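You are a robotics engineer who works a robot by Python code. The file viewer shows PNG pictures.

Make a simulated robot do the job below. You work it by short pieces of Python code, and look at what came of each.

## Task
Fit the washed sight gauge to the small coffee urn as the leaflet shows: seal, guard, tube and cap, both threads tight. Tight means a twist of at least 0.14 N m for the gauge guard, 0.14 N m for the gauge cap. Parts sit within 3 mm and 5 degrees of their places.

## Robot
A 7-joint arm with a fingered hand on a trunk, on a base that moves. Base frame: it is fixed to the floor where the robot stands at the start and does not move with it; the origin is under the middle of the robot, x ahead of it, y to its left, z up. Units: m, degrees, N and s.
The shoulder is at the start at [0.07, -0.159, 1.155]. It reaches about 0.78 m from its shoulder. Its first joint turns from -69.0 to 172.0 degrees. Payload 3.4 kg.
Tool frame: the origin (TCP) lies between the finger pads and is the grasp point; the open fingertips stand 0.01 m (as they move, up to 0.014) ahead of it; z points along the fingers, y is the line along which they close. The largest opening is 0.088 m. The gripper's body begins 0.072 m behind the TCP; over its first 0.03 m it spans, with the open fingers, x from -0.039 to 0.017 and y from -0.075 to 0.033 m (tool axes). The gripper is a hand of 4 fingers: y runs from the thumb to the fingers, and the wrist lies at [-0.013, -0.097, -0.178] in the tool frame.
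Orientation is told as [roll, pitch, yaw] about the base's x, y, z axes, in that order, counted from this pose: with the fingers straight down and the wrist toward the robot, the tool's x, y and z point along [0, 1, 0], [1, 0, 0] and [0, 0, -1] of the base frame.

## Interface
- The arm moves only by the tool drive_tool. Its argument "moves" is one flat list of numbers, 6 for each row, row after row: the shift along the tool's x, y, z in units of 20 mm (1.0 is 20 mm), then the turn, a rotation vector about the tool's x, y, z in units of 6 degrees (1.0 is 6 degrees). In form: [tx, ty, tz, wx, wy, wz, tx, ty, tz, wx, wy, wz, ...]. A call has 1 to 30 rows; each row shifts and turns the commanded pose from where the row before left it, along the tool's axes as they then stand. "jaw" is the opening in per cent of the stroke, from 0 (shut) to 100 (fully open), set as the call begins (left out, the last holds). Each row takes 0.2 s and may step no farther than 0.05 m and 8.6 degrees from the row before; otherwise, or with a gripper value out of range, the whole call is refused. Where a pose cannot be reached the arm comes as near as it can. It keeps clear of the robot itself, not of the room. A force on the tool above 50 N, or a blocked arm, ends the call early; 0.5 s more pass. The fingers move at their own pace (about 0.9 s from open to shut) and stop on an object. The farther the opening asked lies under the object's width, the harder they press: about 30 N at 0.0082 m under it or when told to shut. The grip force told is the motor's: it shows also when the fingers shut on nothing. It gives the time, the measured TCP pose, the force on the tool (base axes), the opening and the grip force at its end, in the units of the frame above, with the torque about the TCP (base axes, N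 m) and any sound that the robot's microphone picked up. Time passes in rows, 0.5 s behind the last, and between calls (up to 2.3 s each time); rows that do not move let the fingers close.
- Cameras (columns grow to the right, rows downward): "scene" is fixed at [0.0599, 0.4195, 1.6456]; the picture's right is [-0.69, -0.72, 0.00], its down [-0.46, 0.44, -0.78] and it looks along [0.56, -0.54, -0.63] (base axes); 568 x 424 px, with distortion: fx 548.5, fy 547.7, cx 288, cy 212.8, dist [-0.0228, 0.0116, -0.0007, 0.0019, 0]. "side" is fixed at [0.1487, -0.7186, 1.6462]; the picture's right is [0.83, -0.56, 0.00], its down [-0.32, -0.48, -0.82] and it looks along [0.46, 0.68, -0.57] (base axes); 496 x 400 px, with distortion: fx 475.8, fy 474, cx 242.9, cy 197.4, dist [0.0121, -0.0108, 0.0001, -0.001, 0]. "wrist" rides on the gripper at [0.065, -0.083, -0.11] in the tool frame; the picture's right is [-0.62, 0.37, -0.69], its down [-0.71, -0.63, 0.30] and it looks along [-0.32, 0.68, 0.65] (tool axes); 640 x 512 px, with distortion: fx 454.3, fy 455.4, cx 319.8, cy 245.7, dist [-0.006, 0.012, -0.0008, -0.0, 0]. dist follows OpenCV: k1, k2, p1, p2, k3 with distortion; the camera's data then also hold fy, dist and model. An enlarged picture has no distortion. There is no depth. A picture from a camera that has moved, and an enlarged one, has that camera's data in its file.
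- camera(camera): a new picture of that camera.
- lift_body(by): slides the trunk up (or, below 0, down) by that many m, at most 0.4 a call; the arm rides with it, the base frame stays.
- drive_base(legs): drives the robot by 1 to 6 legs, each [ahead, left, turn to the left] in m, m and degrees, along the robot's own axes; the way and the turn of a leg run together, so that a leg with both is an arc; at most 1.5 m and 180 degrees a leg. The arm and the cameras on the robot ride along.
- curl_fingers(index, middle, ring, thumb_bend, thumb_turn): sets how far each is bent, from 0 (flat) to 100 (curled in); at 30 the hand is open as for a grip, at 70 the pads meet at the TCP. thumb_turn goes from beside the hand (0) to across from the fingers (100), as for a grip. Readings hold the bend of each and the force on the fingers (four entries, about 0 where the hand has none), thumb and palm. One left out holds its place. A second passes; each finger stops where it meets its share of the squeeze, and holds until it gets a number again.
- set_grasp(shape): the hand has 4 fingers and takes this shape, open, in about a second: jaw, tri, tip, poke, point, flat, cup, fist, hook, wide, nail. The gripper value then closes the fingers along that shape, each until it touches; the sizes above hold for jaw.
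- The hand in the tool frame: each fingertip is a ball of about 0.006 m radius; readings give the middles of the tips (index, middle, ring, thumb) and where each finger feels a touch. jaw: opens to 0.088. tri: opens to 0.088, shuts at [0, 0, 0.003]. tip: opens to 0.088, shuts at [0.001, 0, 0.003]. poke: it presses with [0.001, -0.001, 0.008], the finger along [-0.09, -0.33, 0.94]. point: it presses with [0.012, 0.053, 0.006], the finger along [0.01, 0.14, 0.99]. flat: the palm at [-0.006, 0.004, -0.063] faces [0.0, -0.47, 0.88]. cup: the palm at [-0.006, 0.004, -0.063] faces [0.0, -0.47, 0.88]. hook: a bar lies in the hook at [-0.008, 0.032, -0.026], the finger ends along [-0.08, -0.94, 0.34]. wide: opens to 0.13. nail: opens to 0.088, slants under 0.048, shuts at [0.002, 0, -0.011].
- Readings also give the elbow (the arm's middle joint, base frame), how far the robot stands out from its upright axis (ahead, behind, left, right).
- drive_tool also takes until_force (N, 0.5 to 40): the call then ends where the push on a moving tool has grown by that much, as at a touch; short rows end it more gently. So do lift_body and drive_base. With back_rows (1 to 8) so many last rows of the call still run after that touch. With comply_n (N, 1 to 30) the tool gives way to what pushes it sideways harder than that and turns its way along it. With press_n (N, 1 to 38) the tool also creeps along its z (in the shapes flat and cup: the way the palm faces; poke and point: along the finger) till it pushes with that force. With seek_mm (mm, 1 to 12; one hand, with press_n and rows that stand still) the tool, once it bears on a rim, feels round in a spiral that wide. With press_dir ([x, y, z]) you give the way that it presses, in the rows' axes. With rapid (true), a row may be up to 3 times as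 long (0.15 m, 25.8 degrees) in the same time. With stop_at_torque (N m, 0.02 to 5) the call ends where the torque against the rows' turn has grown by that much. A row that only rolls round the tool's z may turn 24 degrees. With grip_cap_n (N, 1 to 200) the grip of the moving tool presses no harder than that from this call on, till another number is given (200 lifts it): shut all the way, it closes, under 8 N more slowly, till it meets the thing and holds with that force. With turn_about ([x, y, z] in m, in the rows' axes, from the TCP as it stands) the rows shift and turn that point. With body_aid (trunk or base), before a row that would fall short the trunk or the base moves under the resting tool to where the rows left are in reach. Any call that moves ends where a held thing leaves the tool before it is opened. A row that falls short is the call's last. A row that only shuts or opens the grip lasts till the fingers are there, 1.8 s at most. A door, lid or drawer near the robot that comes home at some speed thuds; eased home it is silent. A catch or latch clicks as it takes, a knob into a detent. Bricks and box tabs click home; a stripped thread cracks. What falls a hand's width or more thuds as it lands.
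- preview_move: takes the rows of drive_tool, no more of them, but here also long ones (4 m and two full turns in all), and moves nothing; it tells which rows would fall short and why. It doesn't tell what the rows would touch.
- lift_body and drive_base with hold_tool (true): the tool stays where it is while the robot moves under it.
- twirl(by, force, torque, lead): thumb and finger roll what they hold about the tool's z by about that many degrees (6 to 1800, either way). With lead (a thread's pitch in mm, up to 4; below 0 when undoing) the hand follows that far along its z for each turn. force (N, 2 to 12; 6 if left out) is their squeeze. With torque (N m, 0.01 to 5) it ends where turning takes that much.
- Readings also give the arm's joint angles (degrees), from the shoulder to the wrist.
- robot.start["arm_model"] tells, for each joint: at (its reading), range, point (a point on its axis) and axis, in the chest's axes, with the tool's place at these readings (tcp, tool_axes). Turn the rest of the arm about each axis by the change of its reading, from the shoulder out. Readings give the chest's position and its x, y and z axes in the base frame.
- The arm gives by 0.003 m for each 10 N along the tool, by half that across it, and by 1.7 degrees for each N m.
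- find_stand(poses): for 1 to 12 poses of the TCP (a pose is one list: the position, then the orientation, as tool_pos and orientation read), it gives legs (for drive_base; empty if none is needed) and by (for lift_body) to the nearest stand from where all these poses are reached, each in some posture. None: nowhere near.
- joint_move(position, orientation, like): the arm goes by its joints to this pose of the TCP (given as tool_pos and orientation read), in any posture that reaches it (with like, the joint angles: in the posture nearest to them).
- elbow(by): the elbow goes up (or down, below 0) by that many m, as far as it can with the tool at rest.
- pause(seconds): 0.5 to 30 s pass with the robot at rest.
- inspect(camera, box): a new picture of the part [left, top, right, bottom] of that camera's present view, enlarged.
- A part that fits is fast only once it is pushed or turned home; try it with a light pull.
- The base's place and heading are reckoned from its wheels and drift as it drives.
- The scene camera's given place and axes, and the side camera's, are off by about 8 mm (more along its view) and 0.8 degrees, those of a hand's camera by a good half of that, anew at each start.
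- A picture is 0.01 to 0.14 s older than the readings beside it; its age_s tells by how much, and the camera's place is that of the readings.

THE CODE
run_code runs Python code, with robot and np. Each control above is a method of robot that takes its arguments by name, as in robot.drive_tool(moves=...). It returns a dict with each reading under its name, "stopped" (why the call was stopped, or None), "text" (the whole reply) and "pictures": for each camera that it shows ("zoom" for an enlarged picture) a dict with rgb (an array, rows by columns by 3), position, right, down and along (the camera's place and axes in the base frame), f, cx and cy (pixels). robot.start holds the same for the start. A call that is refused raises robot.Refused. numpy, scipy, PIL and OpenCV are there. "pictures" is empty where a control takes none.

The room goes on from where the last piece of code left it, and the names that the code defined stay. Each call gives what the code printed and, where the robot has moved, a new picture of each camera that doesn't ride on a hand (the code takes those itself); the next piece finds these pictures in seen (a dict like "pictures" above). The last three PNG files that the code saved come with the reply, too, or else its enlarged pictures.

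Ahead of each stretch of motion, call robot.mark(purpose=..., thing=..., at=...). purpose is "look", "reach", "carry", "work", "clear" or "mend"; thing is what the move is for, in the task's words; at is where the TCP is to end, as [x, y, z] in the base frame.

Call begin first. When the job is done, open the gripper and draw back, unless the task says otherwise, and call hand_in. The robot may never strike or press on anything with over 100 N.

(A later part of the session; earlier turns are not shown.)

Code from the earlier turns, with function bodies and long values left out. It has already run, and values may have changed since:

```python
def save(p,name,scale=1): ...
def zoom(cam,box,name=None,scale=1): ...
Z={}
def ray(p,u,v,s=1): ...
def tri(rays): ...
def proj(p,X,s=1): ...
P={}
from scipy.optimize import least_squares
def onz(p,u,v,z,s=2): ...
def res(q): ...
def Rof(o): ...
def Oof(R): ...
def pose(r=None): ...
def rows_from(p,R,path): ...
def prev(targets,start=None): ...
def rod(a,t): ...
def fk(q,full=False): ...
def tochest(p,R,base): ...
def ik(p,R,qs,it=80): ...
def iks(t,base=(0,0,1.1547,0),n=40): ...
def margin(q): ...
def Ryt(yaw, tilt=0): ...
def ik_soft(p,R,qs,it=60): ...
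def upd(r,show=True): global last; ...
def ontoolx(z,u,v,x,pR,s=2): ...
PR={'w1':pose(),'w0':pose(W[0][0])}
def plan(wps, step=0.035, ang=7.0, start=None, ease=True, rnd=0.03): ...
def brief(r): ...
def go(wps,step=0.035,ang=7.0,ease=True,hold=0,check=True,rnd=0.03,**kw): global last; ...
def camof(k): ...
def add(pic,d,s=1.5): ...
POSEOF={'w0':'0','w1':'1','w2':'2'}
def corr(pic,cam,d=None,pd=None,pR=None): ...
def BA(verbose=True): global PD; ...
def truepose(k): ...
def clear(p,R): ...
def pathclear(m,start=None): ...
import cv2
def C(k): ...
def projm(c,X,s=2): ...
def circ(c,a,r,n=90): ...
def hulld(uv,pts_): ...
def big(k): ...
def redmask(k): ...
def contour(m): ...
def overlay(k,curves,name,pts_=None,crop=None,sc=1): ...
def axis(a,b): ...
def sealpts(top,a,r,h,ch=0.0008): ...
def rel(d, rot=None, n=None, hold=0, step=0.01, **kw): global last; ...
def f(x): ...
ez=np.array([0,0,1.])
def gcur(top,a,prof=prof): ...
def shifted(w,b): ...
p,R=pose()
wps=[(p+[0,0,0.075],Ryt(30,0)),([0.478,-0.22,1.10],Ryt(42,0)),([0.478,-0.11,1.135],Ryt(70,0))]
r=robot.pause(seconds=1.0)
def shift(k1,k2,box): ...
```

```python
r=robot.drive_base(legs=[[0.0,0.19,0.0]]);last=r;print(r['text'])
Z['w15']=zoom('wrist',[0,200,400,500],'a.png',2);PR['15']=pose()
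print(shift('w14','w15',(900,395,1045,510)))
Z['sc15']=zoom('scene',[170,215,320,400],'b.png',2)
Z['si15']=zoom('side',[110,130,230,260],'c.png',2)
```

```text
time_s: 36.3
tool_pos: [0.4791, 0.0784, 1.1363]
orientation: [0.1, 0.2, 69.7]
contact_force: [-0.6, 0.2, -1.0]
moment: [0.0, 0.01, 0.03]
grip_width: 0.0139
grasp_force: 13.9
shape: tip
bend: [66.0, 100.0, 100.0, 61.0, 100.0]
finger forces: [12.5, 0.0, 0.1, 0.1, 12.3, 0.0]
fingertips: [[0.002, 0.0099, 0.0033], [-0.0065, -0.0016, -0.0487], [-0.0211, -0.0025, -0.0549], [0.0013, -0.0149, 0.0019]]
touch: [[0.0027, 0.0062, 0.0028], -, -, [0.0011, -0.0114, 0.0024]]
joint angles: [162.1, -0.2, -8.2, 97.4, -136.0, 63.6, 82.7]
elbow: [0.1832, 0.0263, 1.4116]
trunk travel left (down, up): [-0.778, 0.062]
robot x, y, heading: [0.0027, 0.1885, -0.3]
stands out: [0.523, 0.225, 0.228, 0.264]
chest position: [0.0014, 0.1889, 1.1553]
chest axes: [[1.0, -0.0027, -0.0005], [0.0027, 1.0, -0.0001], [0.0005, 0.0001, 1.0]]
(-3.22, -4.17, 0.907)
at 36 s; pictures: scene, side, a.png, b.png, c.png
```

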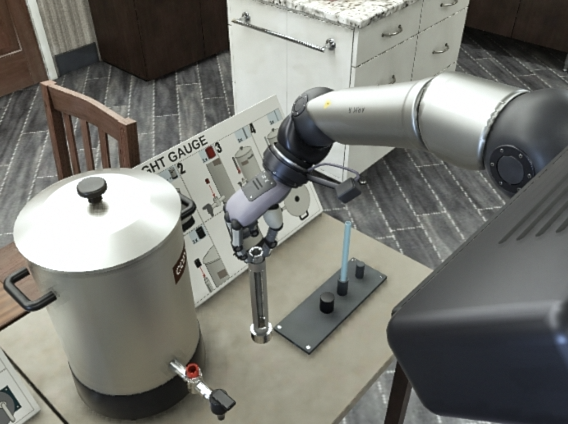

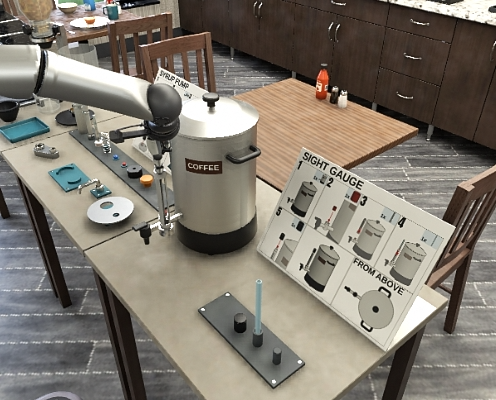

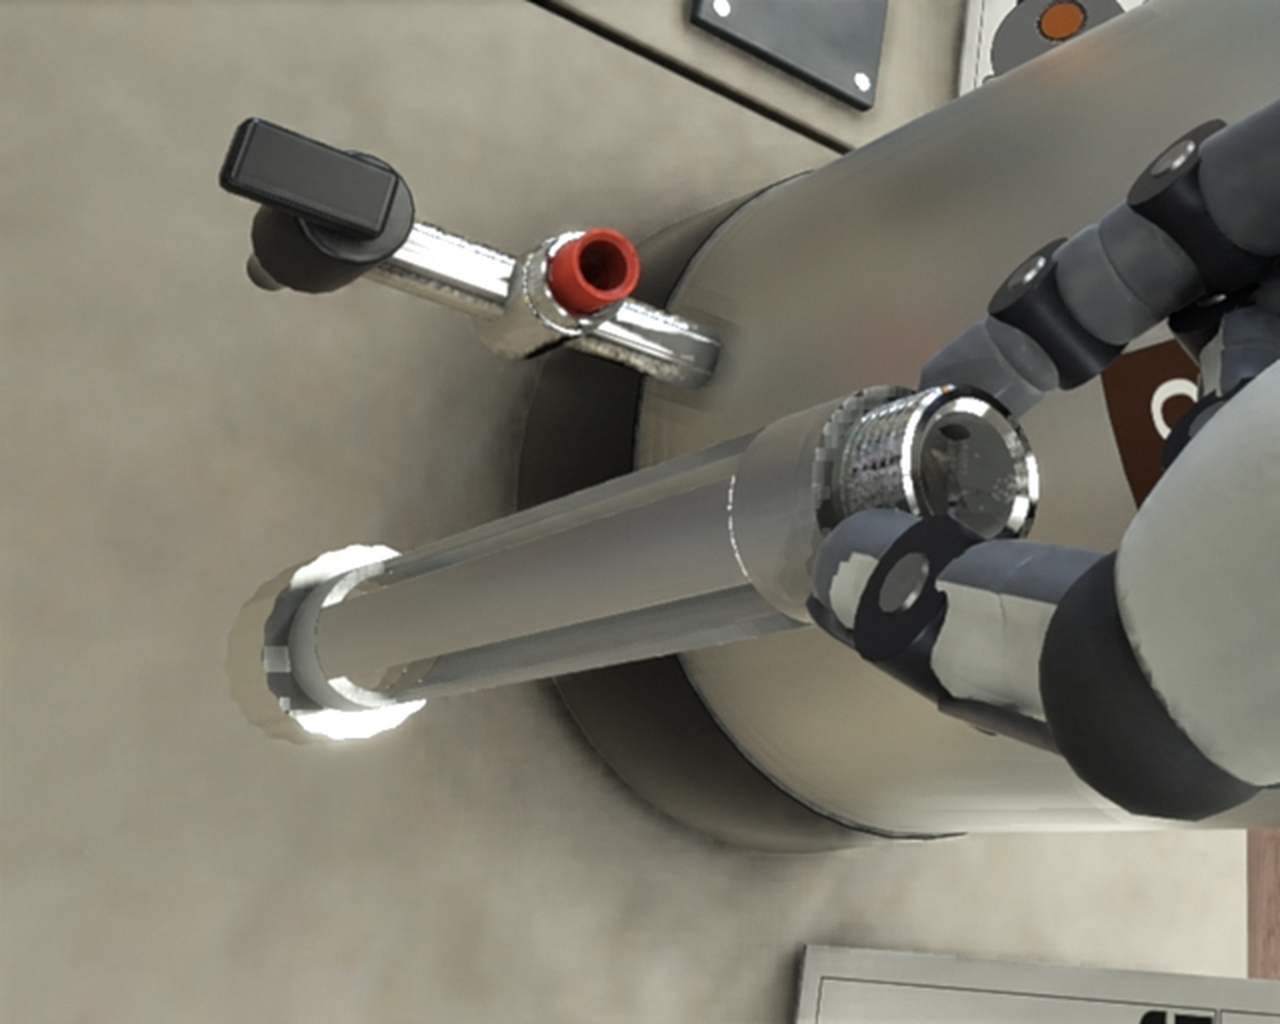

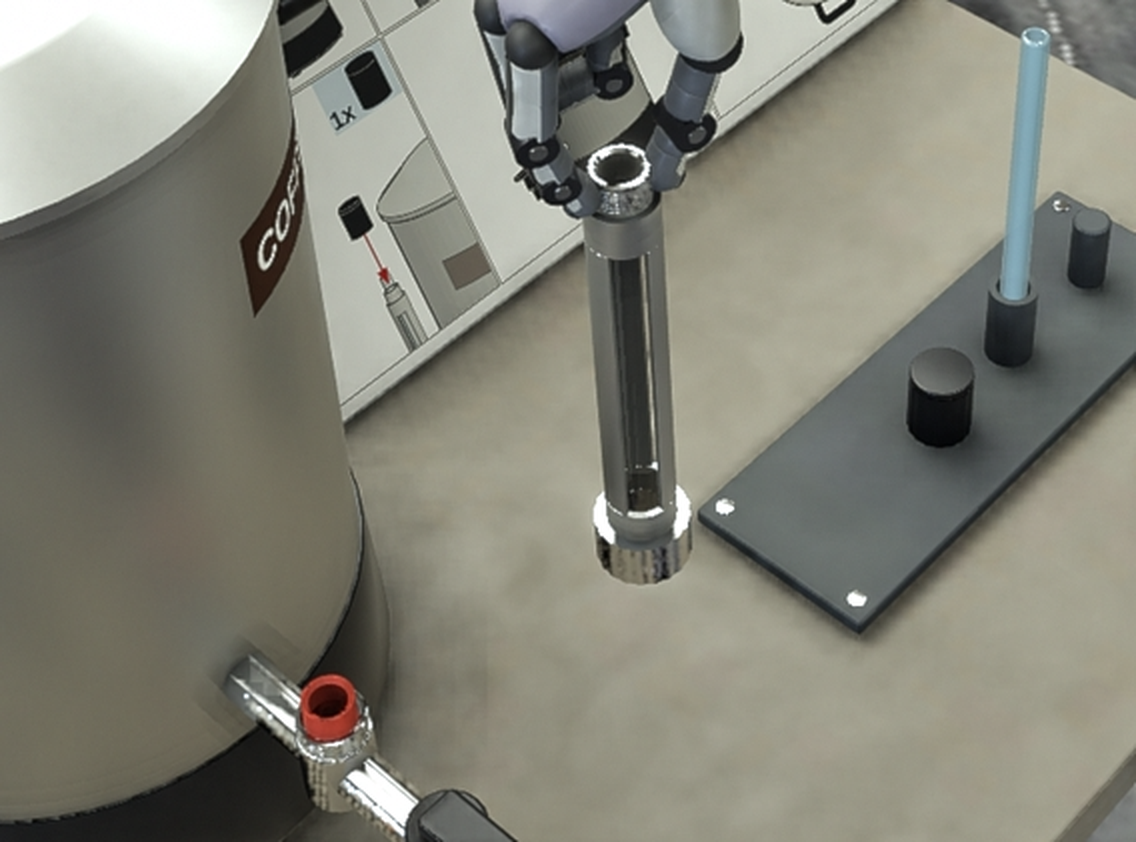

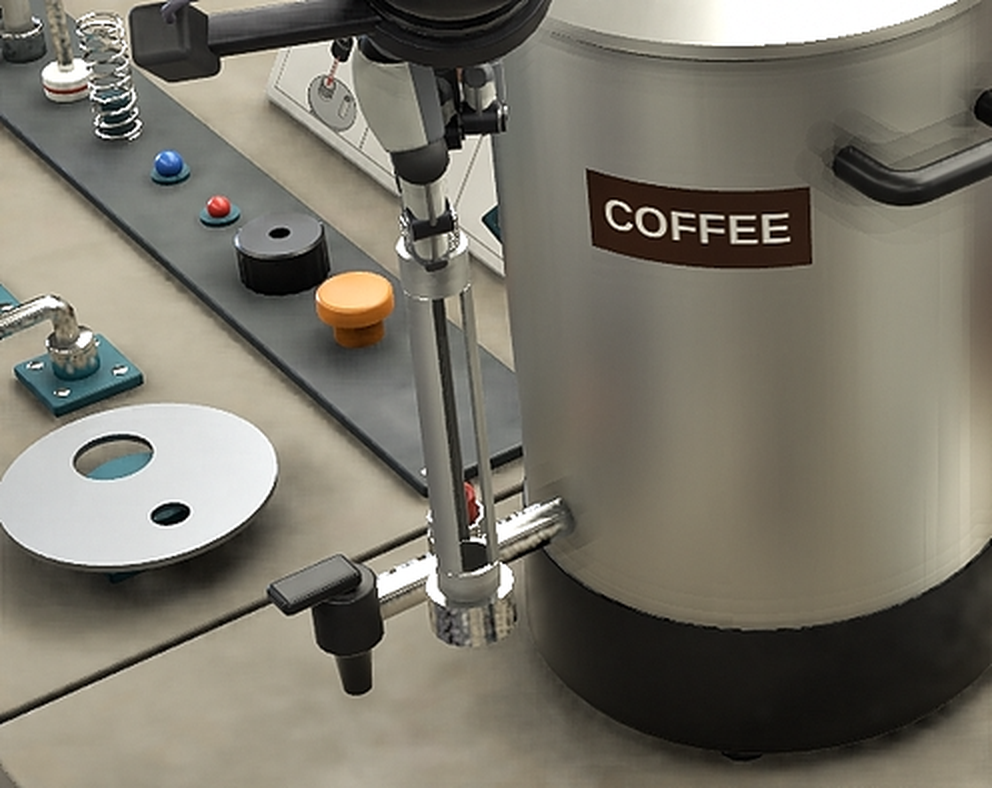

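```python
GL=0.177
def linedist(c,u,v,top,a):
    o,d=ray(c,u,v,2);n=np.cross(d,a);n/=np.linalg.norm(n);return abs((top-o)@n)
def fit_rod(spec,x0,r_body,r_end,L,verbose=True):
    # spec: pic -> dict(top=(u,v), edges=[...], end=[...])
    CC={k:C(k) for k in spec}
    def f(x):
        top=x[:3];a=axis(x[3],x[4]);out=[]
        for k,s in spec.items():
            c=CC[k];mm=lambda X:proj(c,X)[1]/c['f']/2*1000
            if 'top' in s: out+=list((proj(c,top,2)[0]-s['top'])*mm(top))
            for u,v in s.get('edges',[]): out.append((linedist(c,u,v,top,a)-r_body)*1000)
            if 'end' in s: out+=list(hulld(projm(c,np.vstack([circ(top-a*L,a,r_end),circ(top-a*(L-0.017),a,r_end)])),s['end'])*mm(top-a*L))
        return np.array(out)
    s=least_squares(f,np.r_[x0,0,0],x_scale=[0.001]*3+[0.01]*2)
    top=s.x[:3];a=axis(*s.x[3:])
    if verbose: print('top',top,'tilt',np.degrees(s.x[3:]).round(2),'bottom',top-a*L,'res',s.fun.round(2))
    return top,a
p,R=pose()
top,a=fit_rod({'sc15':dict(top=(619,165),edges=[(587,250),(606,500),(663,250),(676,490)],end=[(644,583),(598,555),(691,553)]),'si15':dict(edges=[(406,300),(439,560),(470,290),(497,560)],end=[(475,646)])},p,0.012,0.016,GL)
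print('tcp',p,'top in tool',R.T@(top-p))
POSEOF['w15']='15'
ST,e=tri([ray(C('sc15'),328,700,2),ray(C('si13'),188,208,2)]);print('seal top',ST,e)
print(proj(C('w15'),ST,2)[0],proj(C('w15'),top,2)[0],proj(C('w15'),top-a*GL,2)[0])
```

```text
top [0.4764 0.0773 1.1407] tilt [0.3  0.58] bottom [0.4755 0.0755 0.9637] res [ 0.04 -0.1  -0.64 -0.19 -0.54 -0.52 -0.7   0.09 -0.1  -0.96 -1.09 -0.84 -1.85  0.49]
tcp [0.4791 0.0784 1.1363] top in tool [ 0.0022 -0.002  -0.0044]
seal top [0.5153 0.1809 0.9389] [np.float64(8.750686817542341e-05), np.float64(8.750686817536826e-05)]
[603.2535 267.1456] [976.7592 470.6821] [317.0416 643.6075]
at 36 s; pictures: none, as the robot has not moved
```

```python
bt=R.T@(top-a*GL-p)
Rq=Ryt(85,0);tg=np.array([P['sock'][0],P['sock'][1],0.949])-Rq@bt;print(tg)
wps=[(np.r_[tg[0]-0.003,tg[1]-0.008,1.134],Rq),(tg,Rq)]
r=go(wps,step=0.018,hold=1,rnd=0.012)
def look(n,sc=(150,250,270,400),si=(115,120,215,250),w=(0,200,400,500),show=True):
    Z['w%d'%n]=zoom('wrist',list(w),'a.png' if show else None,2);PR[str(n)]=pose()
    Z['sc%d'%n]=zoom('scene',list(sc),'b.png' if show else None,2)
    Z['si%d'%n]=zoom('side',list(si),'c.png' if show else None,2)
look(16)
```

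```text
[0.518  0.1836 1.1216]
{'time_s': 39.2, 'stopped': None, 'tool_pos': [0.5184, 0.1823, 1.1207], 'orientation': [0.2, -0.1, 84.6], 'contact_force': [0.3, 0.0, -1.9], 'moment': [0.0, 0.01, 0.0], 'grip_width': 0.0138, 'grasp_force': 14.4, 'finger forces': [12.3, 0.1, 0.1, 0.1, 12.3, 0.0], 'joint angles': [148.7, -7.3, 2.0, 79.6, -134.5, 68.2, 83.6]}
fingertips: [[0.002, 0.0099, 0.0033], [-0.0065, -0.0016, -0.0487], [-0.0211, -0.0025, -0.0549], [0.0013, -0.0149, 0.0019]] | touch: [[0.0011, 0.0071, 0.0034], -, -, [0.0014, -0.0107, 0.0025]] | joints allow a turn about the tool's z of: [40.0, -60.0] | chest position: [0.0019, 0.1884, 1.157]
at 39 s; pictures: scene, side, a.png, b.png, c.png
```

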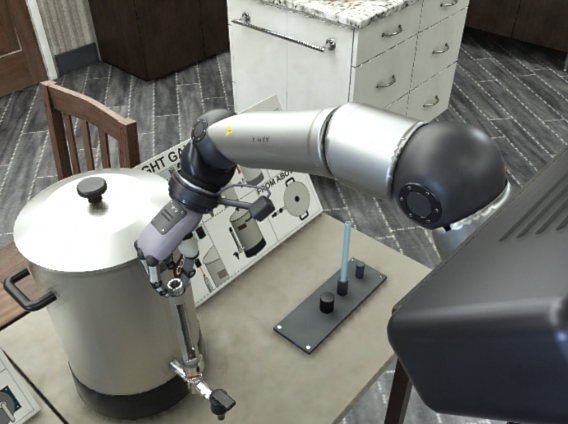

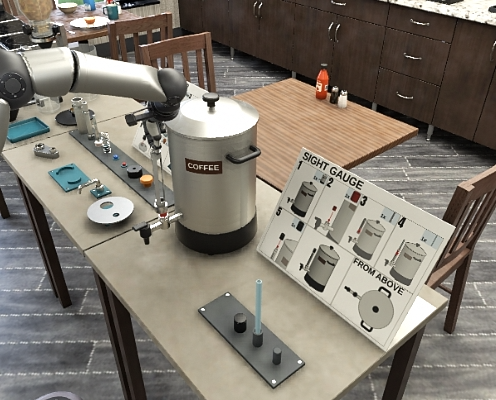

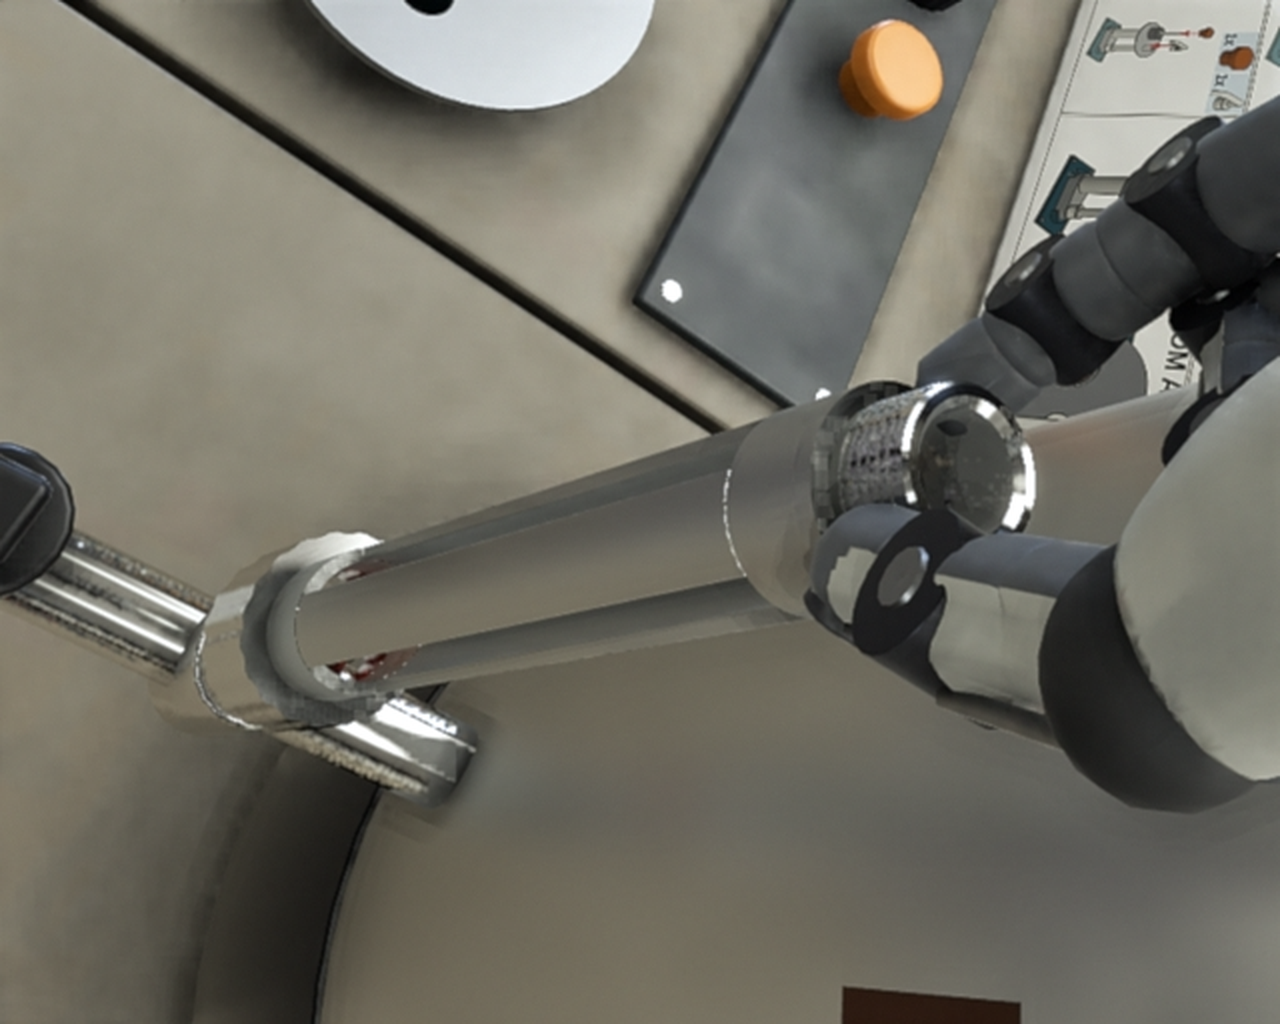

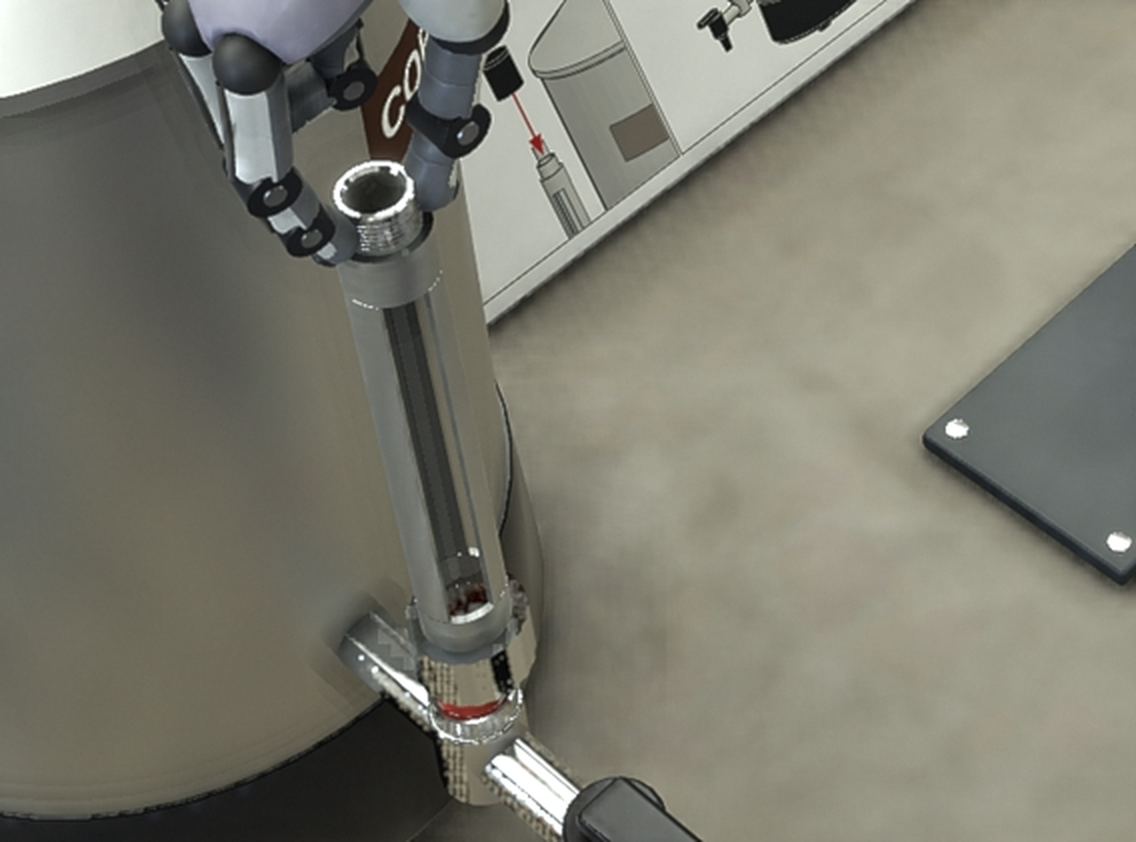

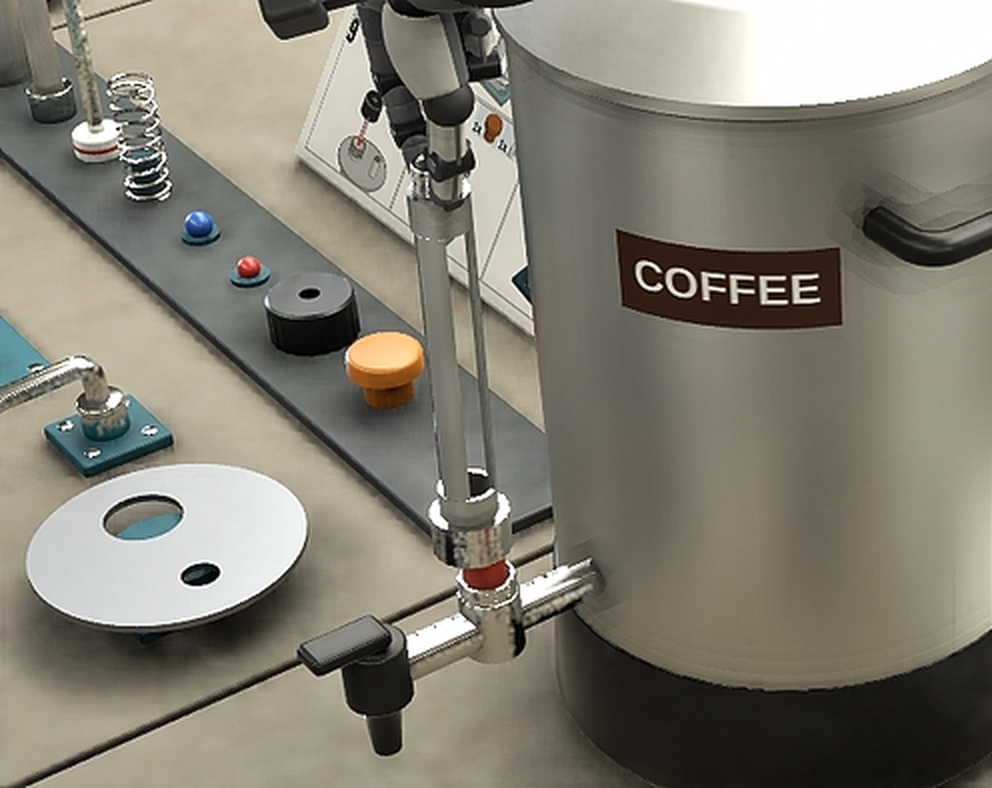

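```python
Z['sc16n']=zoom('scene',[150,325,240,400],'b.png',2)
Z['si16n']=zoom('side',[125,175,205,240],'c.png',2)
Z['w16n']=zoom('wrist',[30,330,190,450],'a.png',2)
```

```text
at 39 s; pictures: b.png, c.png, a.png
```

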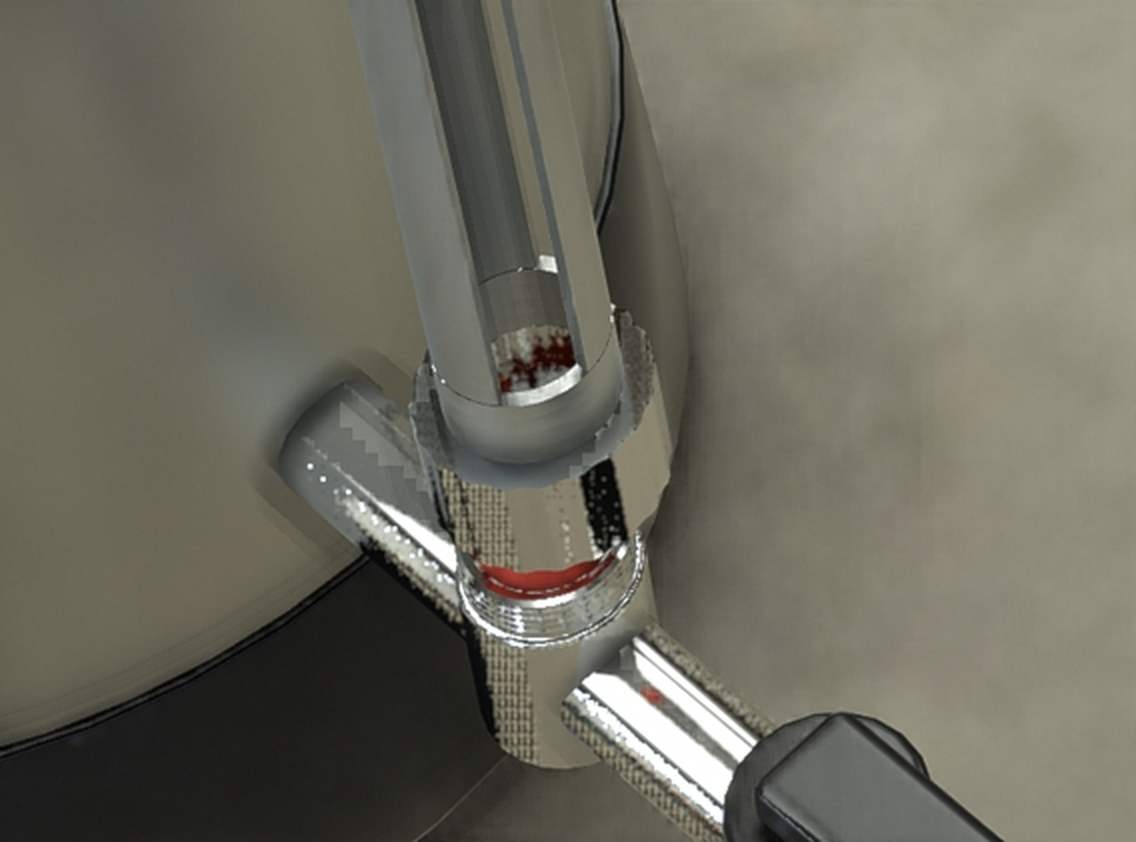

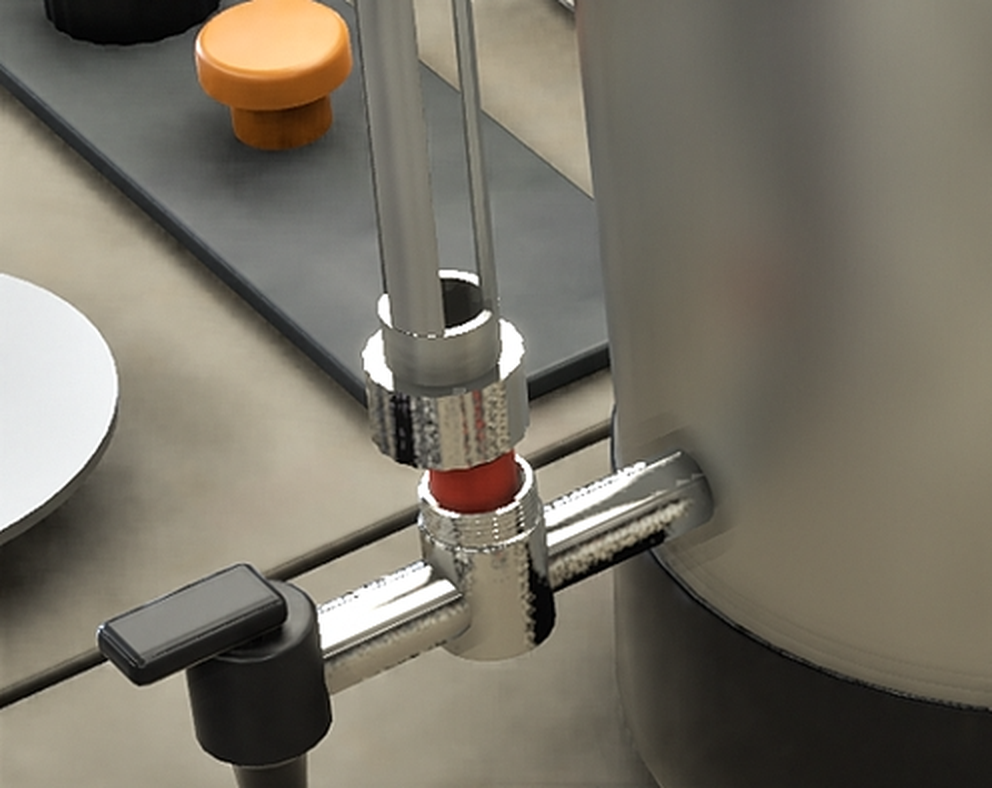

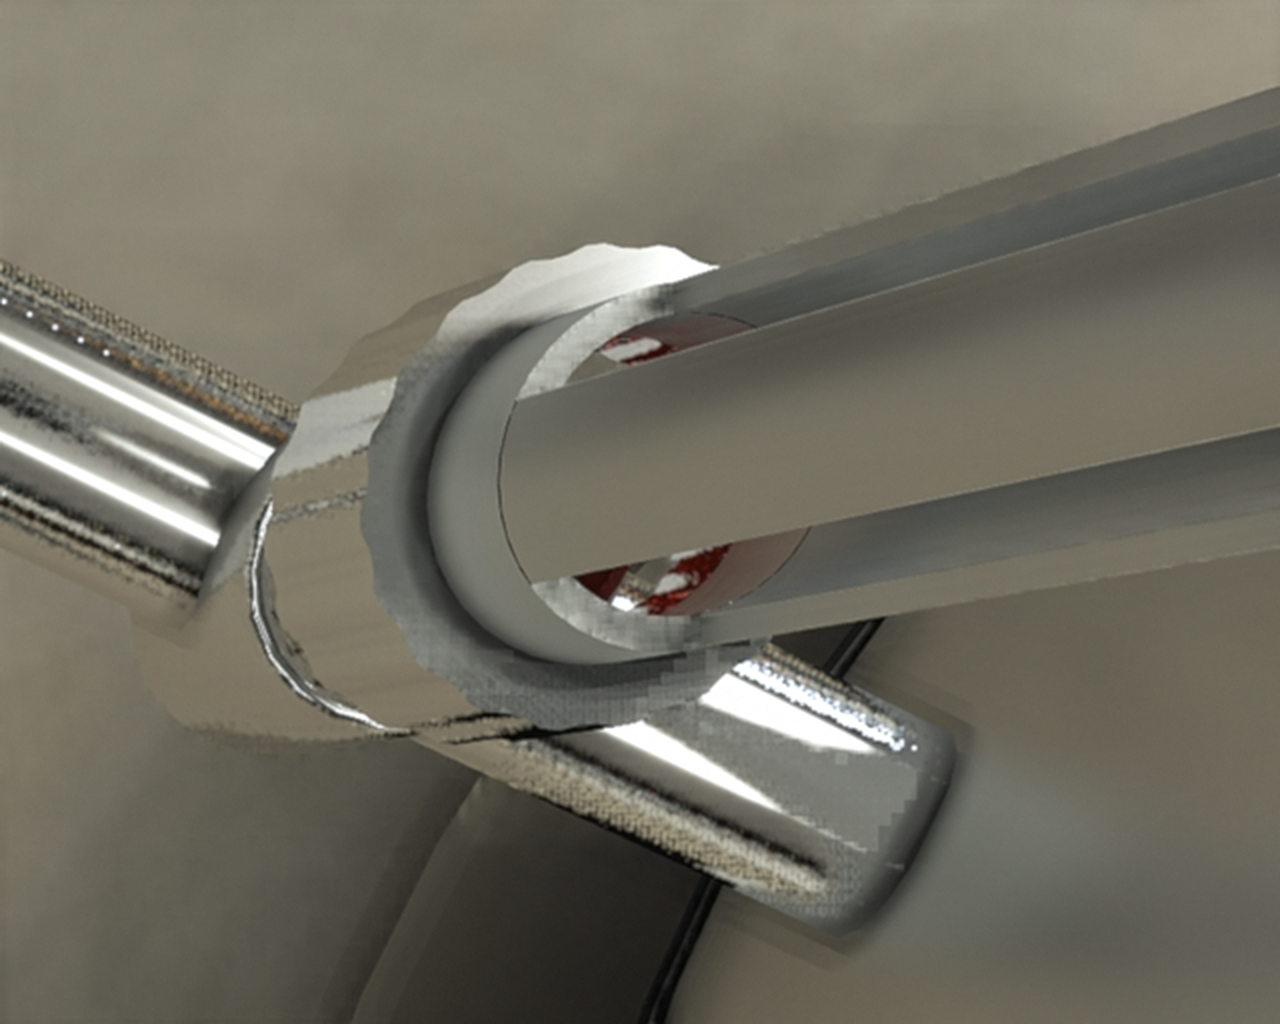

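```python
p,R=pose()
spec={'sc16':dict(top=(373,191)),'sc16n':dict(edges=[(349,5),(427,345),(543,5),(610,305)],end=[(672,480),(540,573),(445,535),(600,562)]),
'si16':dict(edges=[(411,240),(472,235)]),'si16n':dict(edges=[(355,5),(382,290),(473,5),(497,290)],end=[(372,432),(529,425),(450,471),(400,463),(500,457)])}
top,a=fit_rod(spec,p,0.0115,0.016,GL)
print('sock',P['sock'],'offset of bottom',top-a*GL-P['sock'],'top in tool',R.T@(top-p))
POSEOF['w16n']='16';POSEOF['w16']='16'
prof=[(0,0.0095),(0.011,0.012),(0.026,0.012),(0.148,0.012),(0.159,0.016),(0.177,0.016)]
sk=[(circ(P['sock'],ez,0.012),(0,255,255)),(circ(P['sock']-[0,0,0.008],ez,0.0125),(0,255,255))]
overlay('w16n',gcur(top,a,prof)+sk,'a.png');overlay('sc16n',gcur(top,a,prof)+sk,'b.png',None,(350,200,750,700),2);overlay('si16n',gcur(top,a,prof)+sk,'c.png',None,(320,220,600,600),3)
```

```text
top [0.5159 0.1821 1.1231] tilt [1.43 0.7 ] bottom [0.5115 0.1799 0.9462] res [-0.08  0.39  0.09  0.51 -0.25  0.3   0.21 -0.36  0.14  0.19  0.69 -0.67 -0.92 -0.28  0.51  0.02  0.25 -0.28  0.27  0.19 -0.01]
sock [0.5156 0.1804 0.9293] offset of bottom [-0.0041 -0.0005  0.0169] top in tool [ 0.0025 -0.0004 -0.0024]
at 39 s; pictures: a.png, b.png, c.png
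```

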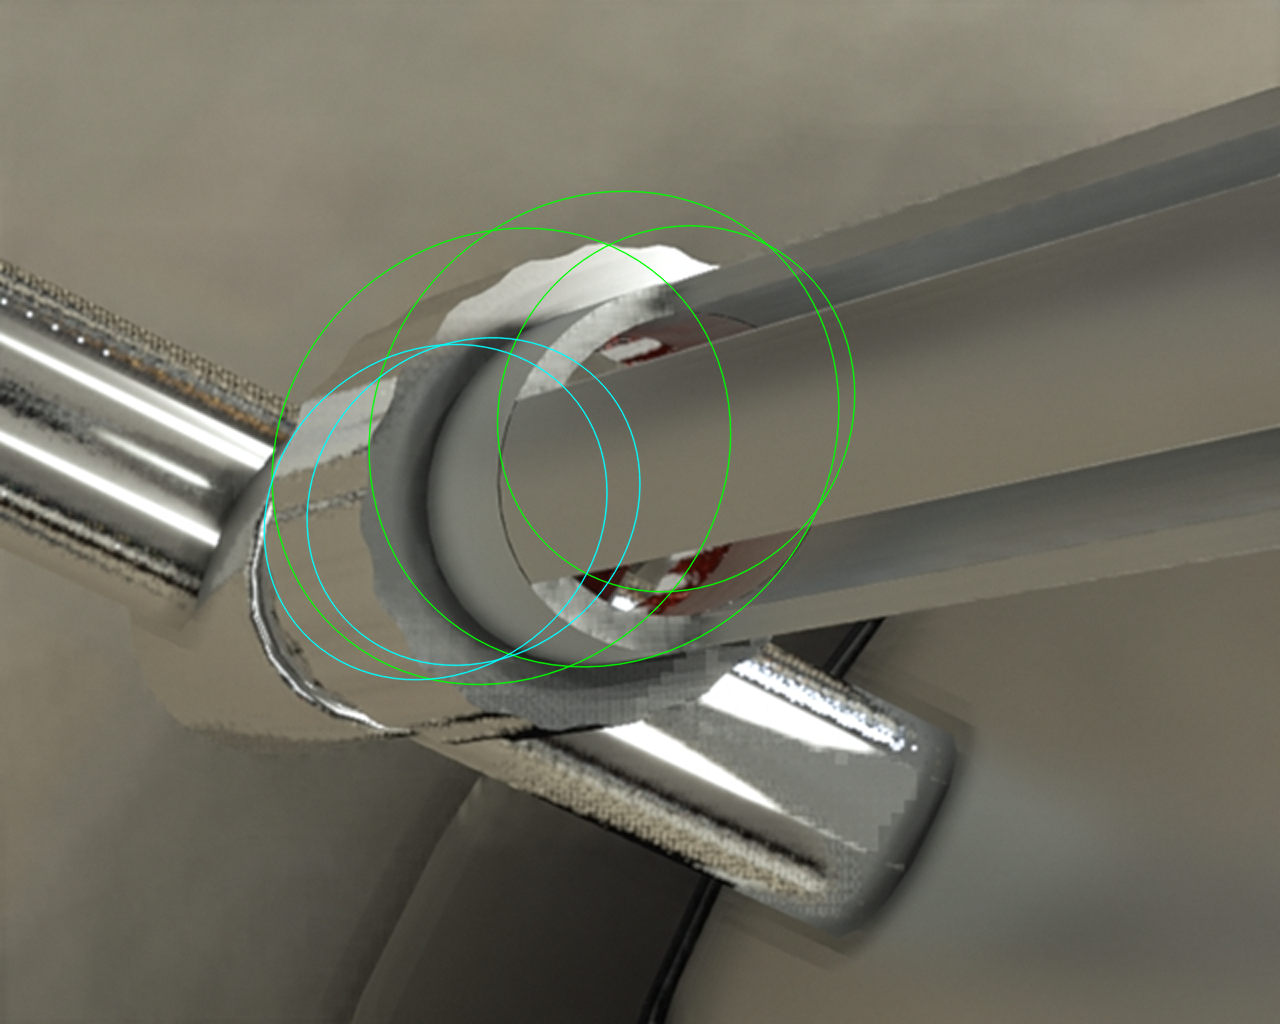

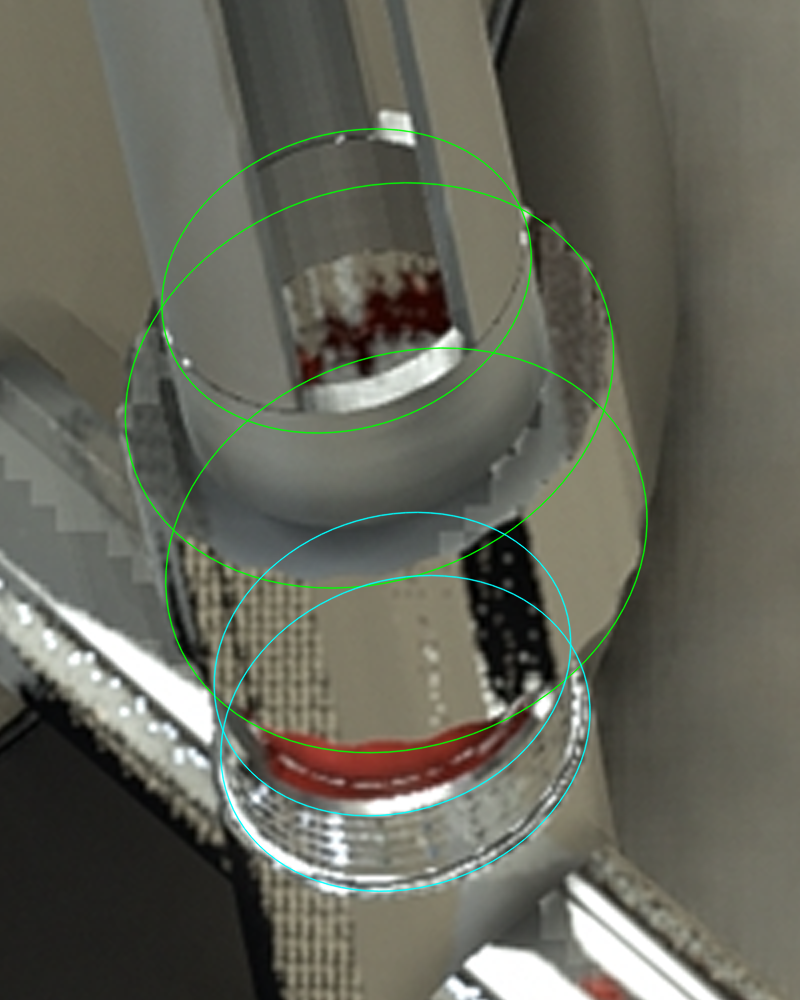

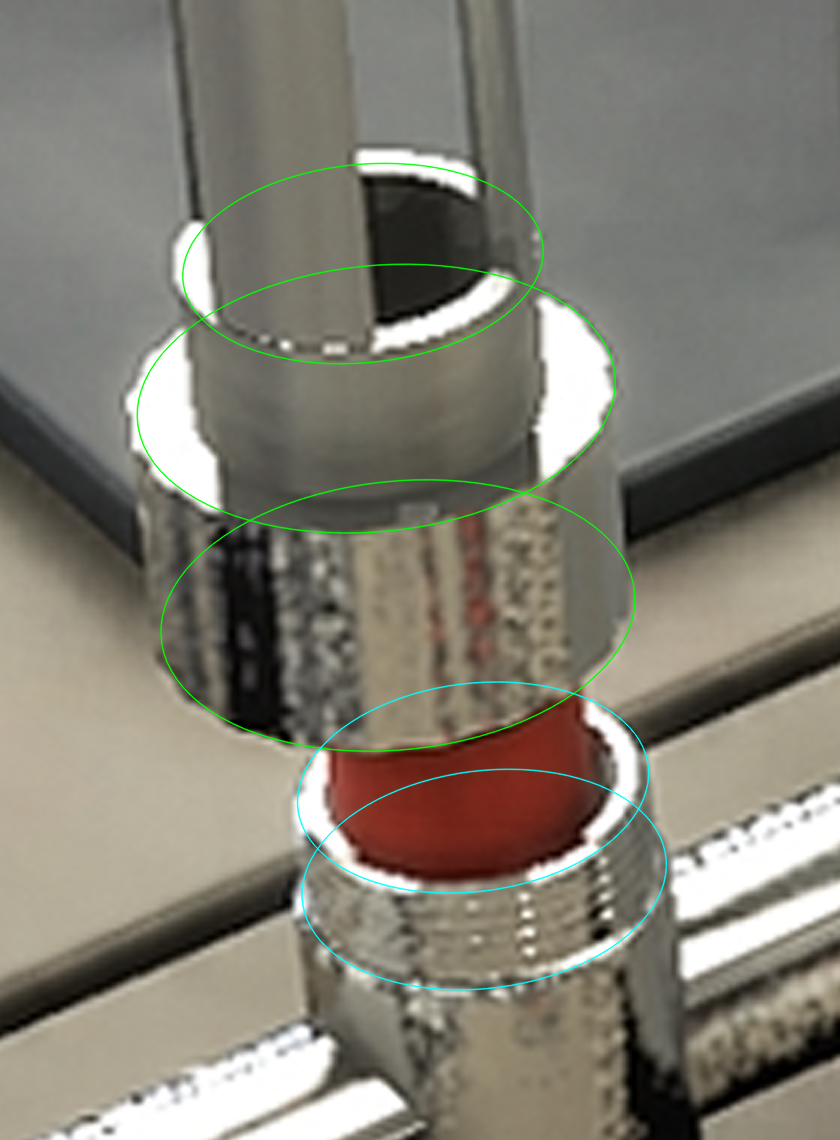

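```python
p,R=pose()
path=[(p+[0.0025,0.0002,-0.0015],R),(p+[0.004,0.0003,-0.005],R),(p+[0.0042,0.0003,-0.010],R),(p+[0.0042,0.0003,-0.0135],R)]
r=robot.drive_tool(moves=rows_from(p,R,path),until_force=2.5);last=r;brief(r)
Z['sc17']=zoom('scene',[150,250,270,400]);Z['si17']=zoom('side',[115,120,215,250]);PR['17']=pose()
Z['sc17n']=zoom('scene',[150,325,240,400],'b.png',2)
Z['si17n']=zoom('side',[125,175,205,240],'c.png',2)
Z['w17n']=zoom('wrist',[30,330,190,450],'a.png',2)
print(shift('sc16','sc17',(330,155,420,225)),shift('si16n','si17n',(360,265,530,400)),shift('sc16n','sc17n',(420,250,640,470)),shift('w16n','w17n',(420,240,800,660)))
```

```text
{'time_s': 40.6, 'stopped': "stopped in row 4: the force on the tool changed by as much as was asked; the commanded pose now lies on the row's line, as far along as the tool got", 'tool_pos': [0.5228, 0.1824, 1.113], 'orientation': [0.2, -0.1, 84.6], 'contact_force': [-0.4, -0.3, 1.0], 'moment': [0.03, 0.0, 0.03], 'grip_width': 0.0142, 'grasp_force': 13.9, 'finger forces': [13.3, 0.0, 0.1, 0.1, 13.1, 0.0], 'joint angles': [147.4, -7.5, 1.6, 78.9, -134.1, 67.9, 83.0]}
fingertips: [[0.002, 0.0099, 0.0033], [-0.0065, -0.0016, -0.0487], [-0.0211, -0.0025, -0.0549], [0.0032, -0.0138, 0.0022]] | touch: [[0.0022, 0.0085, 0.0028], -, -, [0.0017, -0.0113, 0.002]] | joints allow a turn about the tool's z of: [40.0, -60.0] | chest position: [0.0019, 0.1885, 1.1569] | stopped in row 4: the force on the tool changed by as much as was asked; the commanded pose now lies on the row's line, as far along as the tool got
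(-6.09, 12.53, 0.909) (39.43, 20.71, 0.882) (-7.16, -10.2, 0.641) (-5.55, 52.8, 0.565)
at 41 s; pictures: scene, side, b.png, c.png, a.png
```

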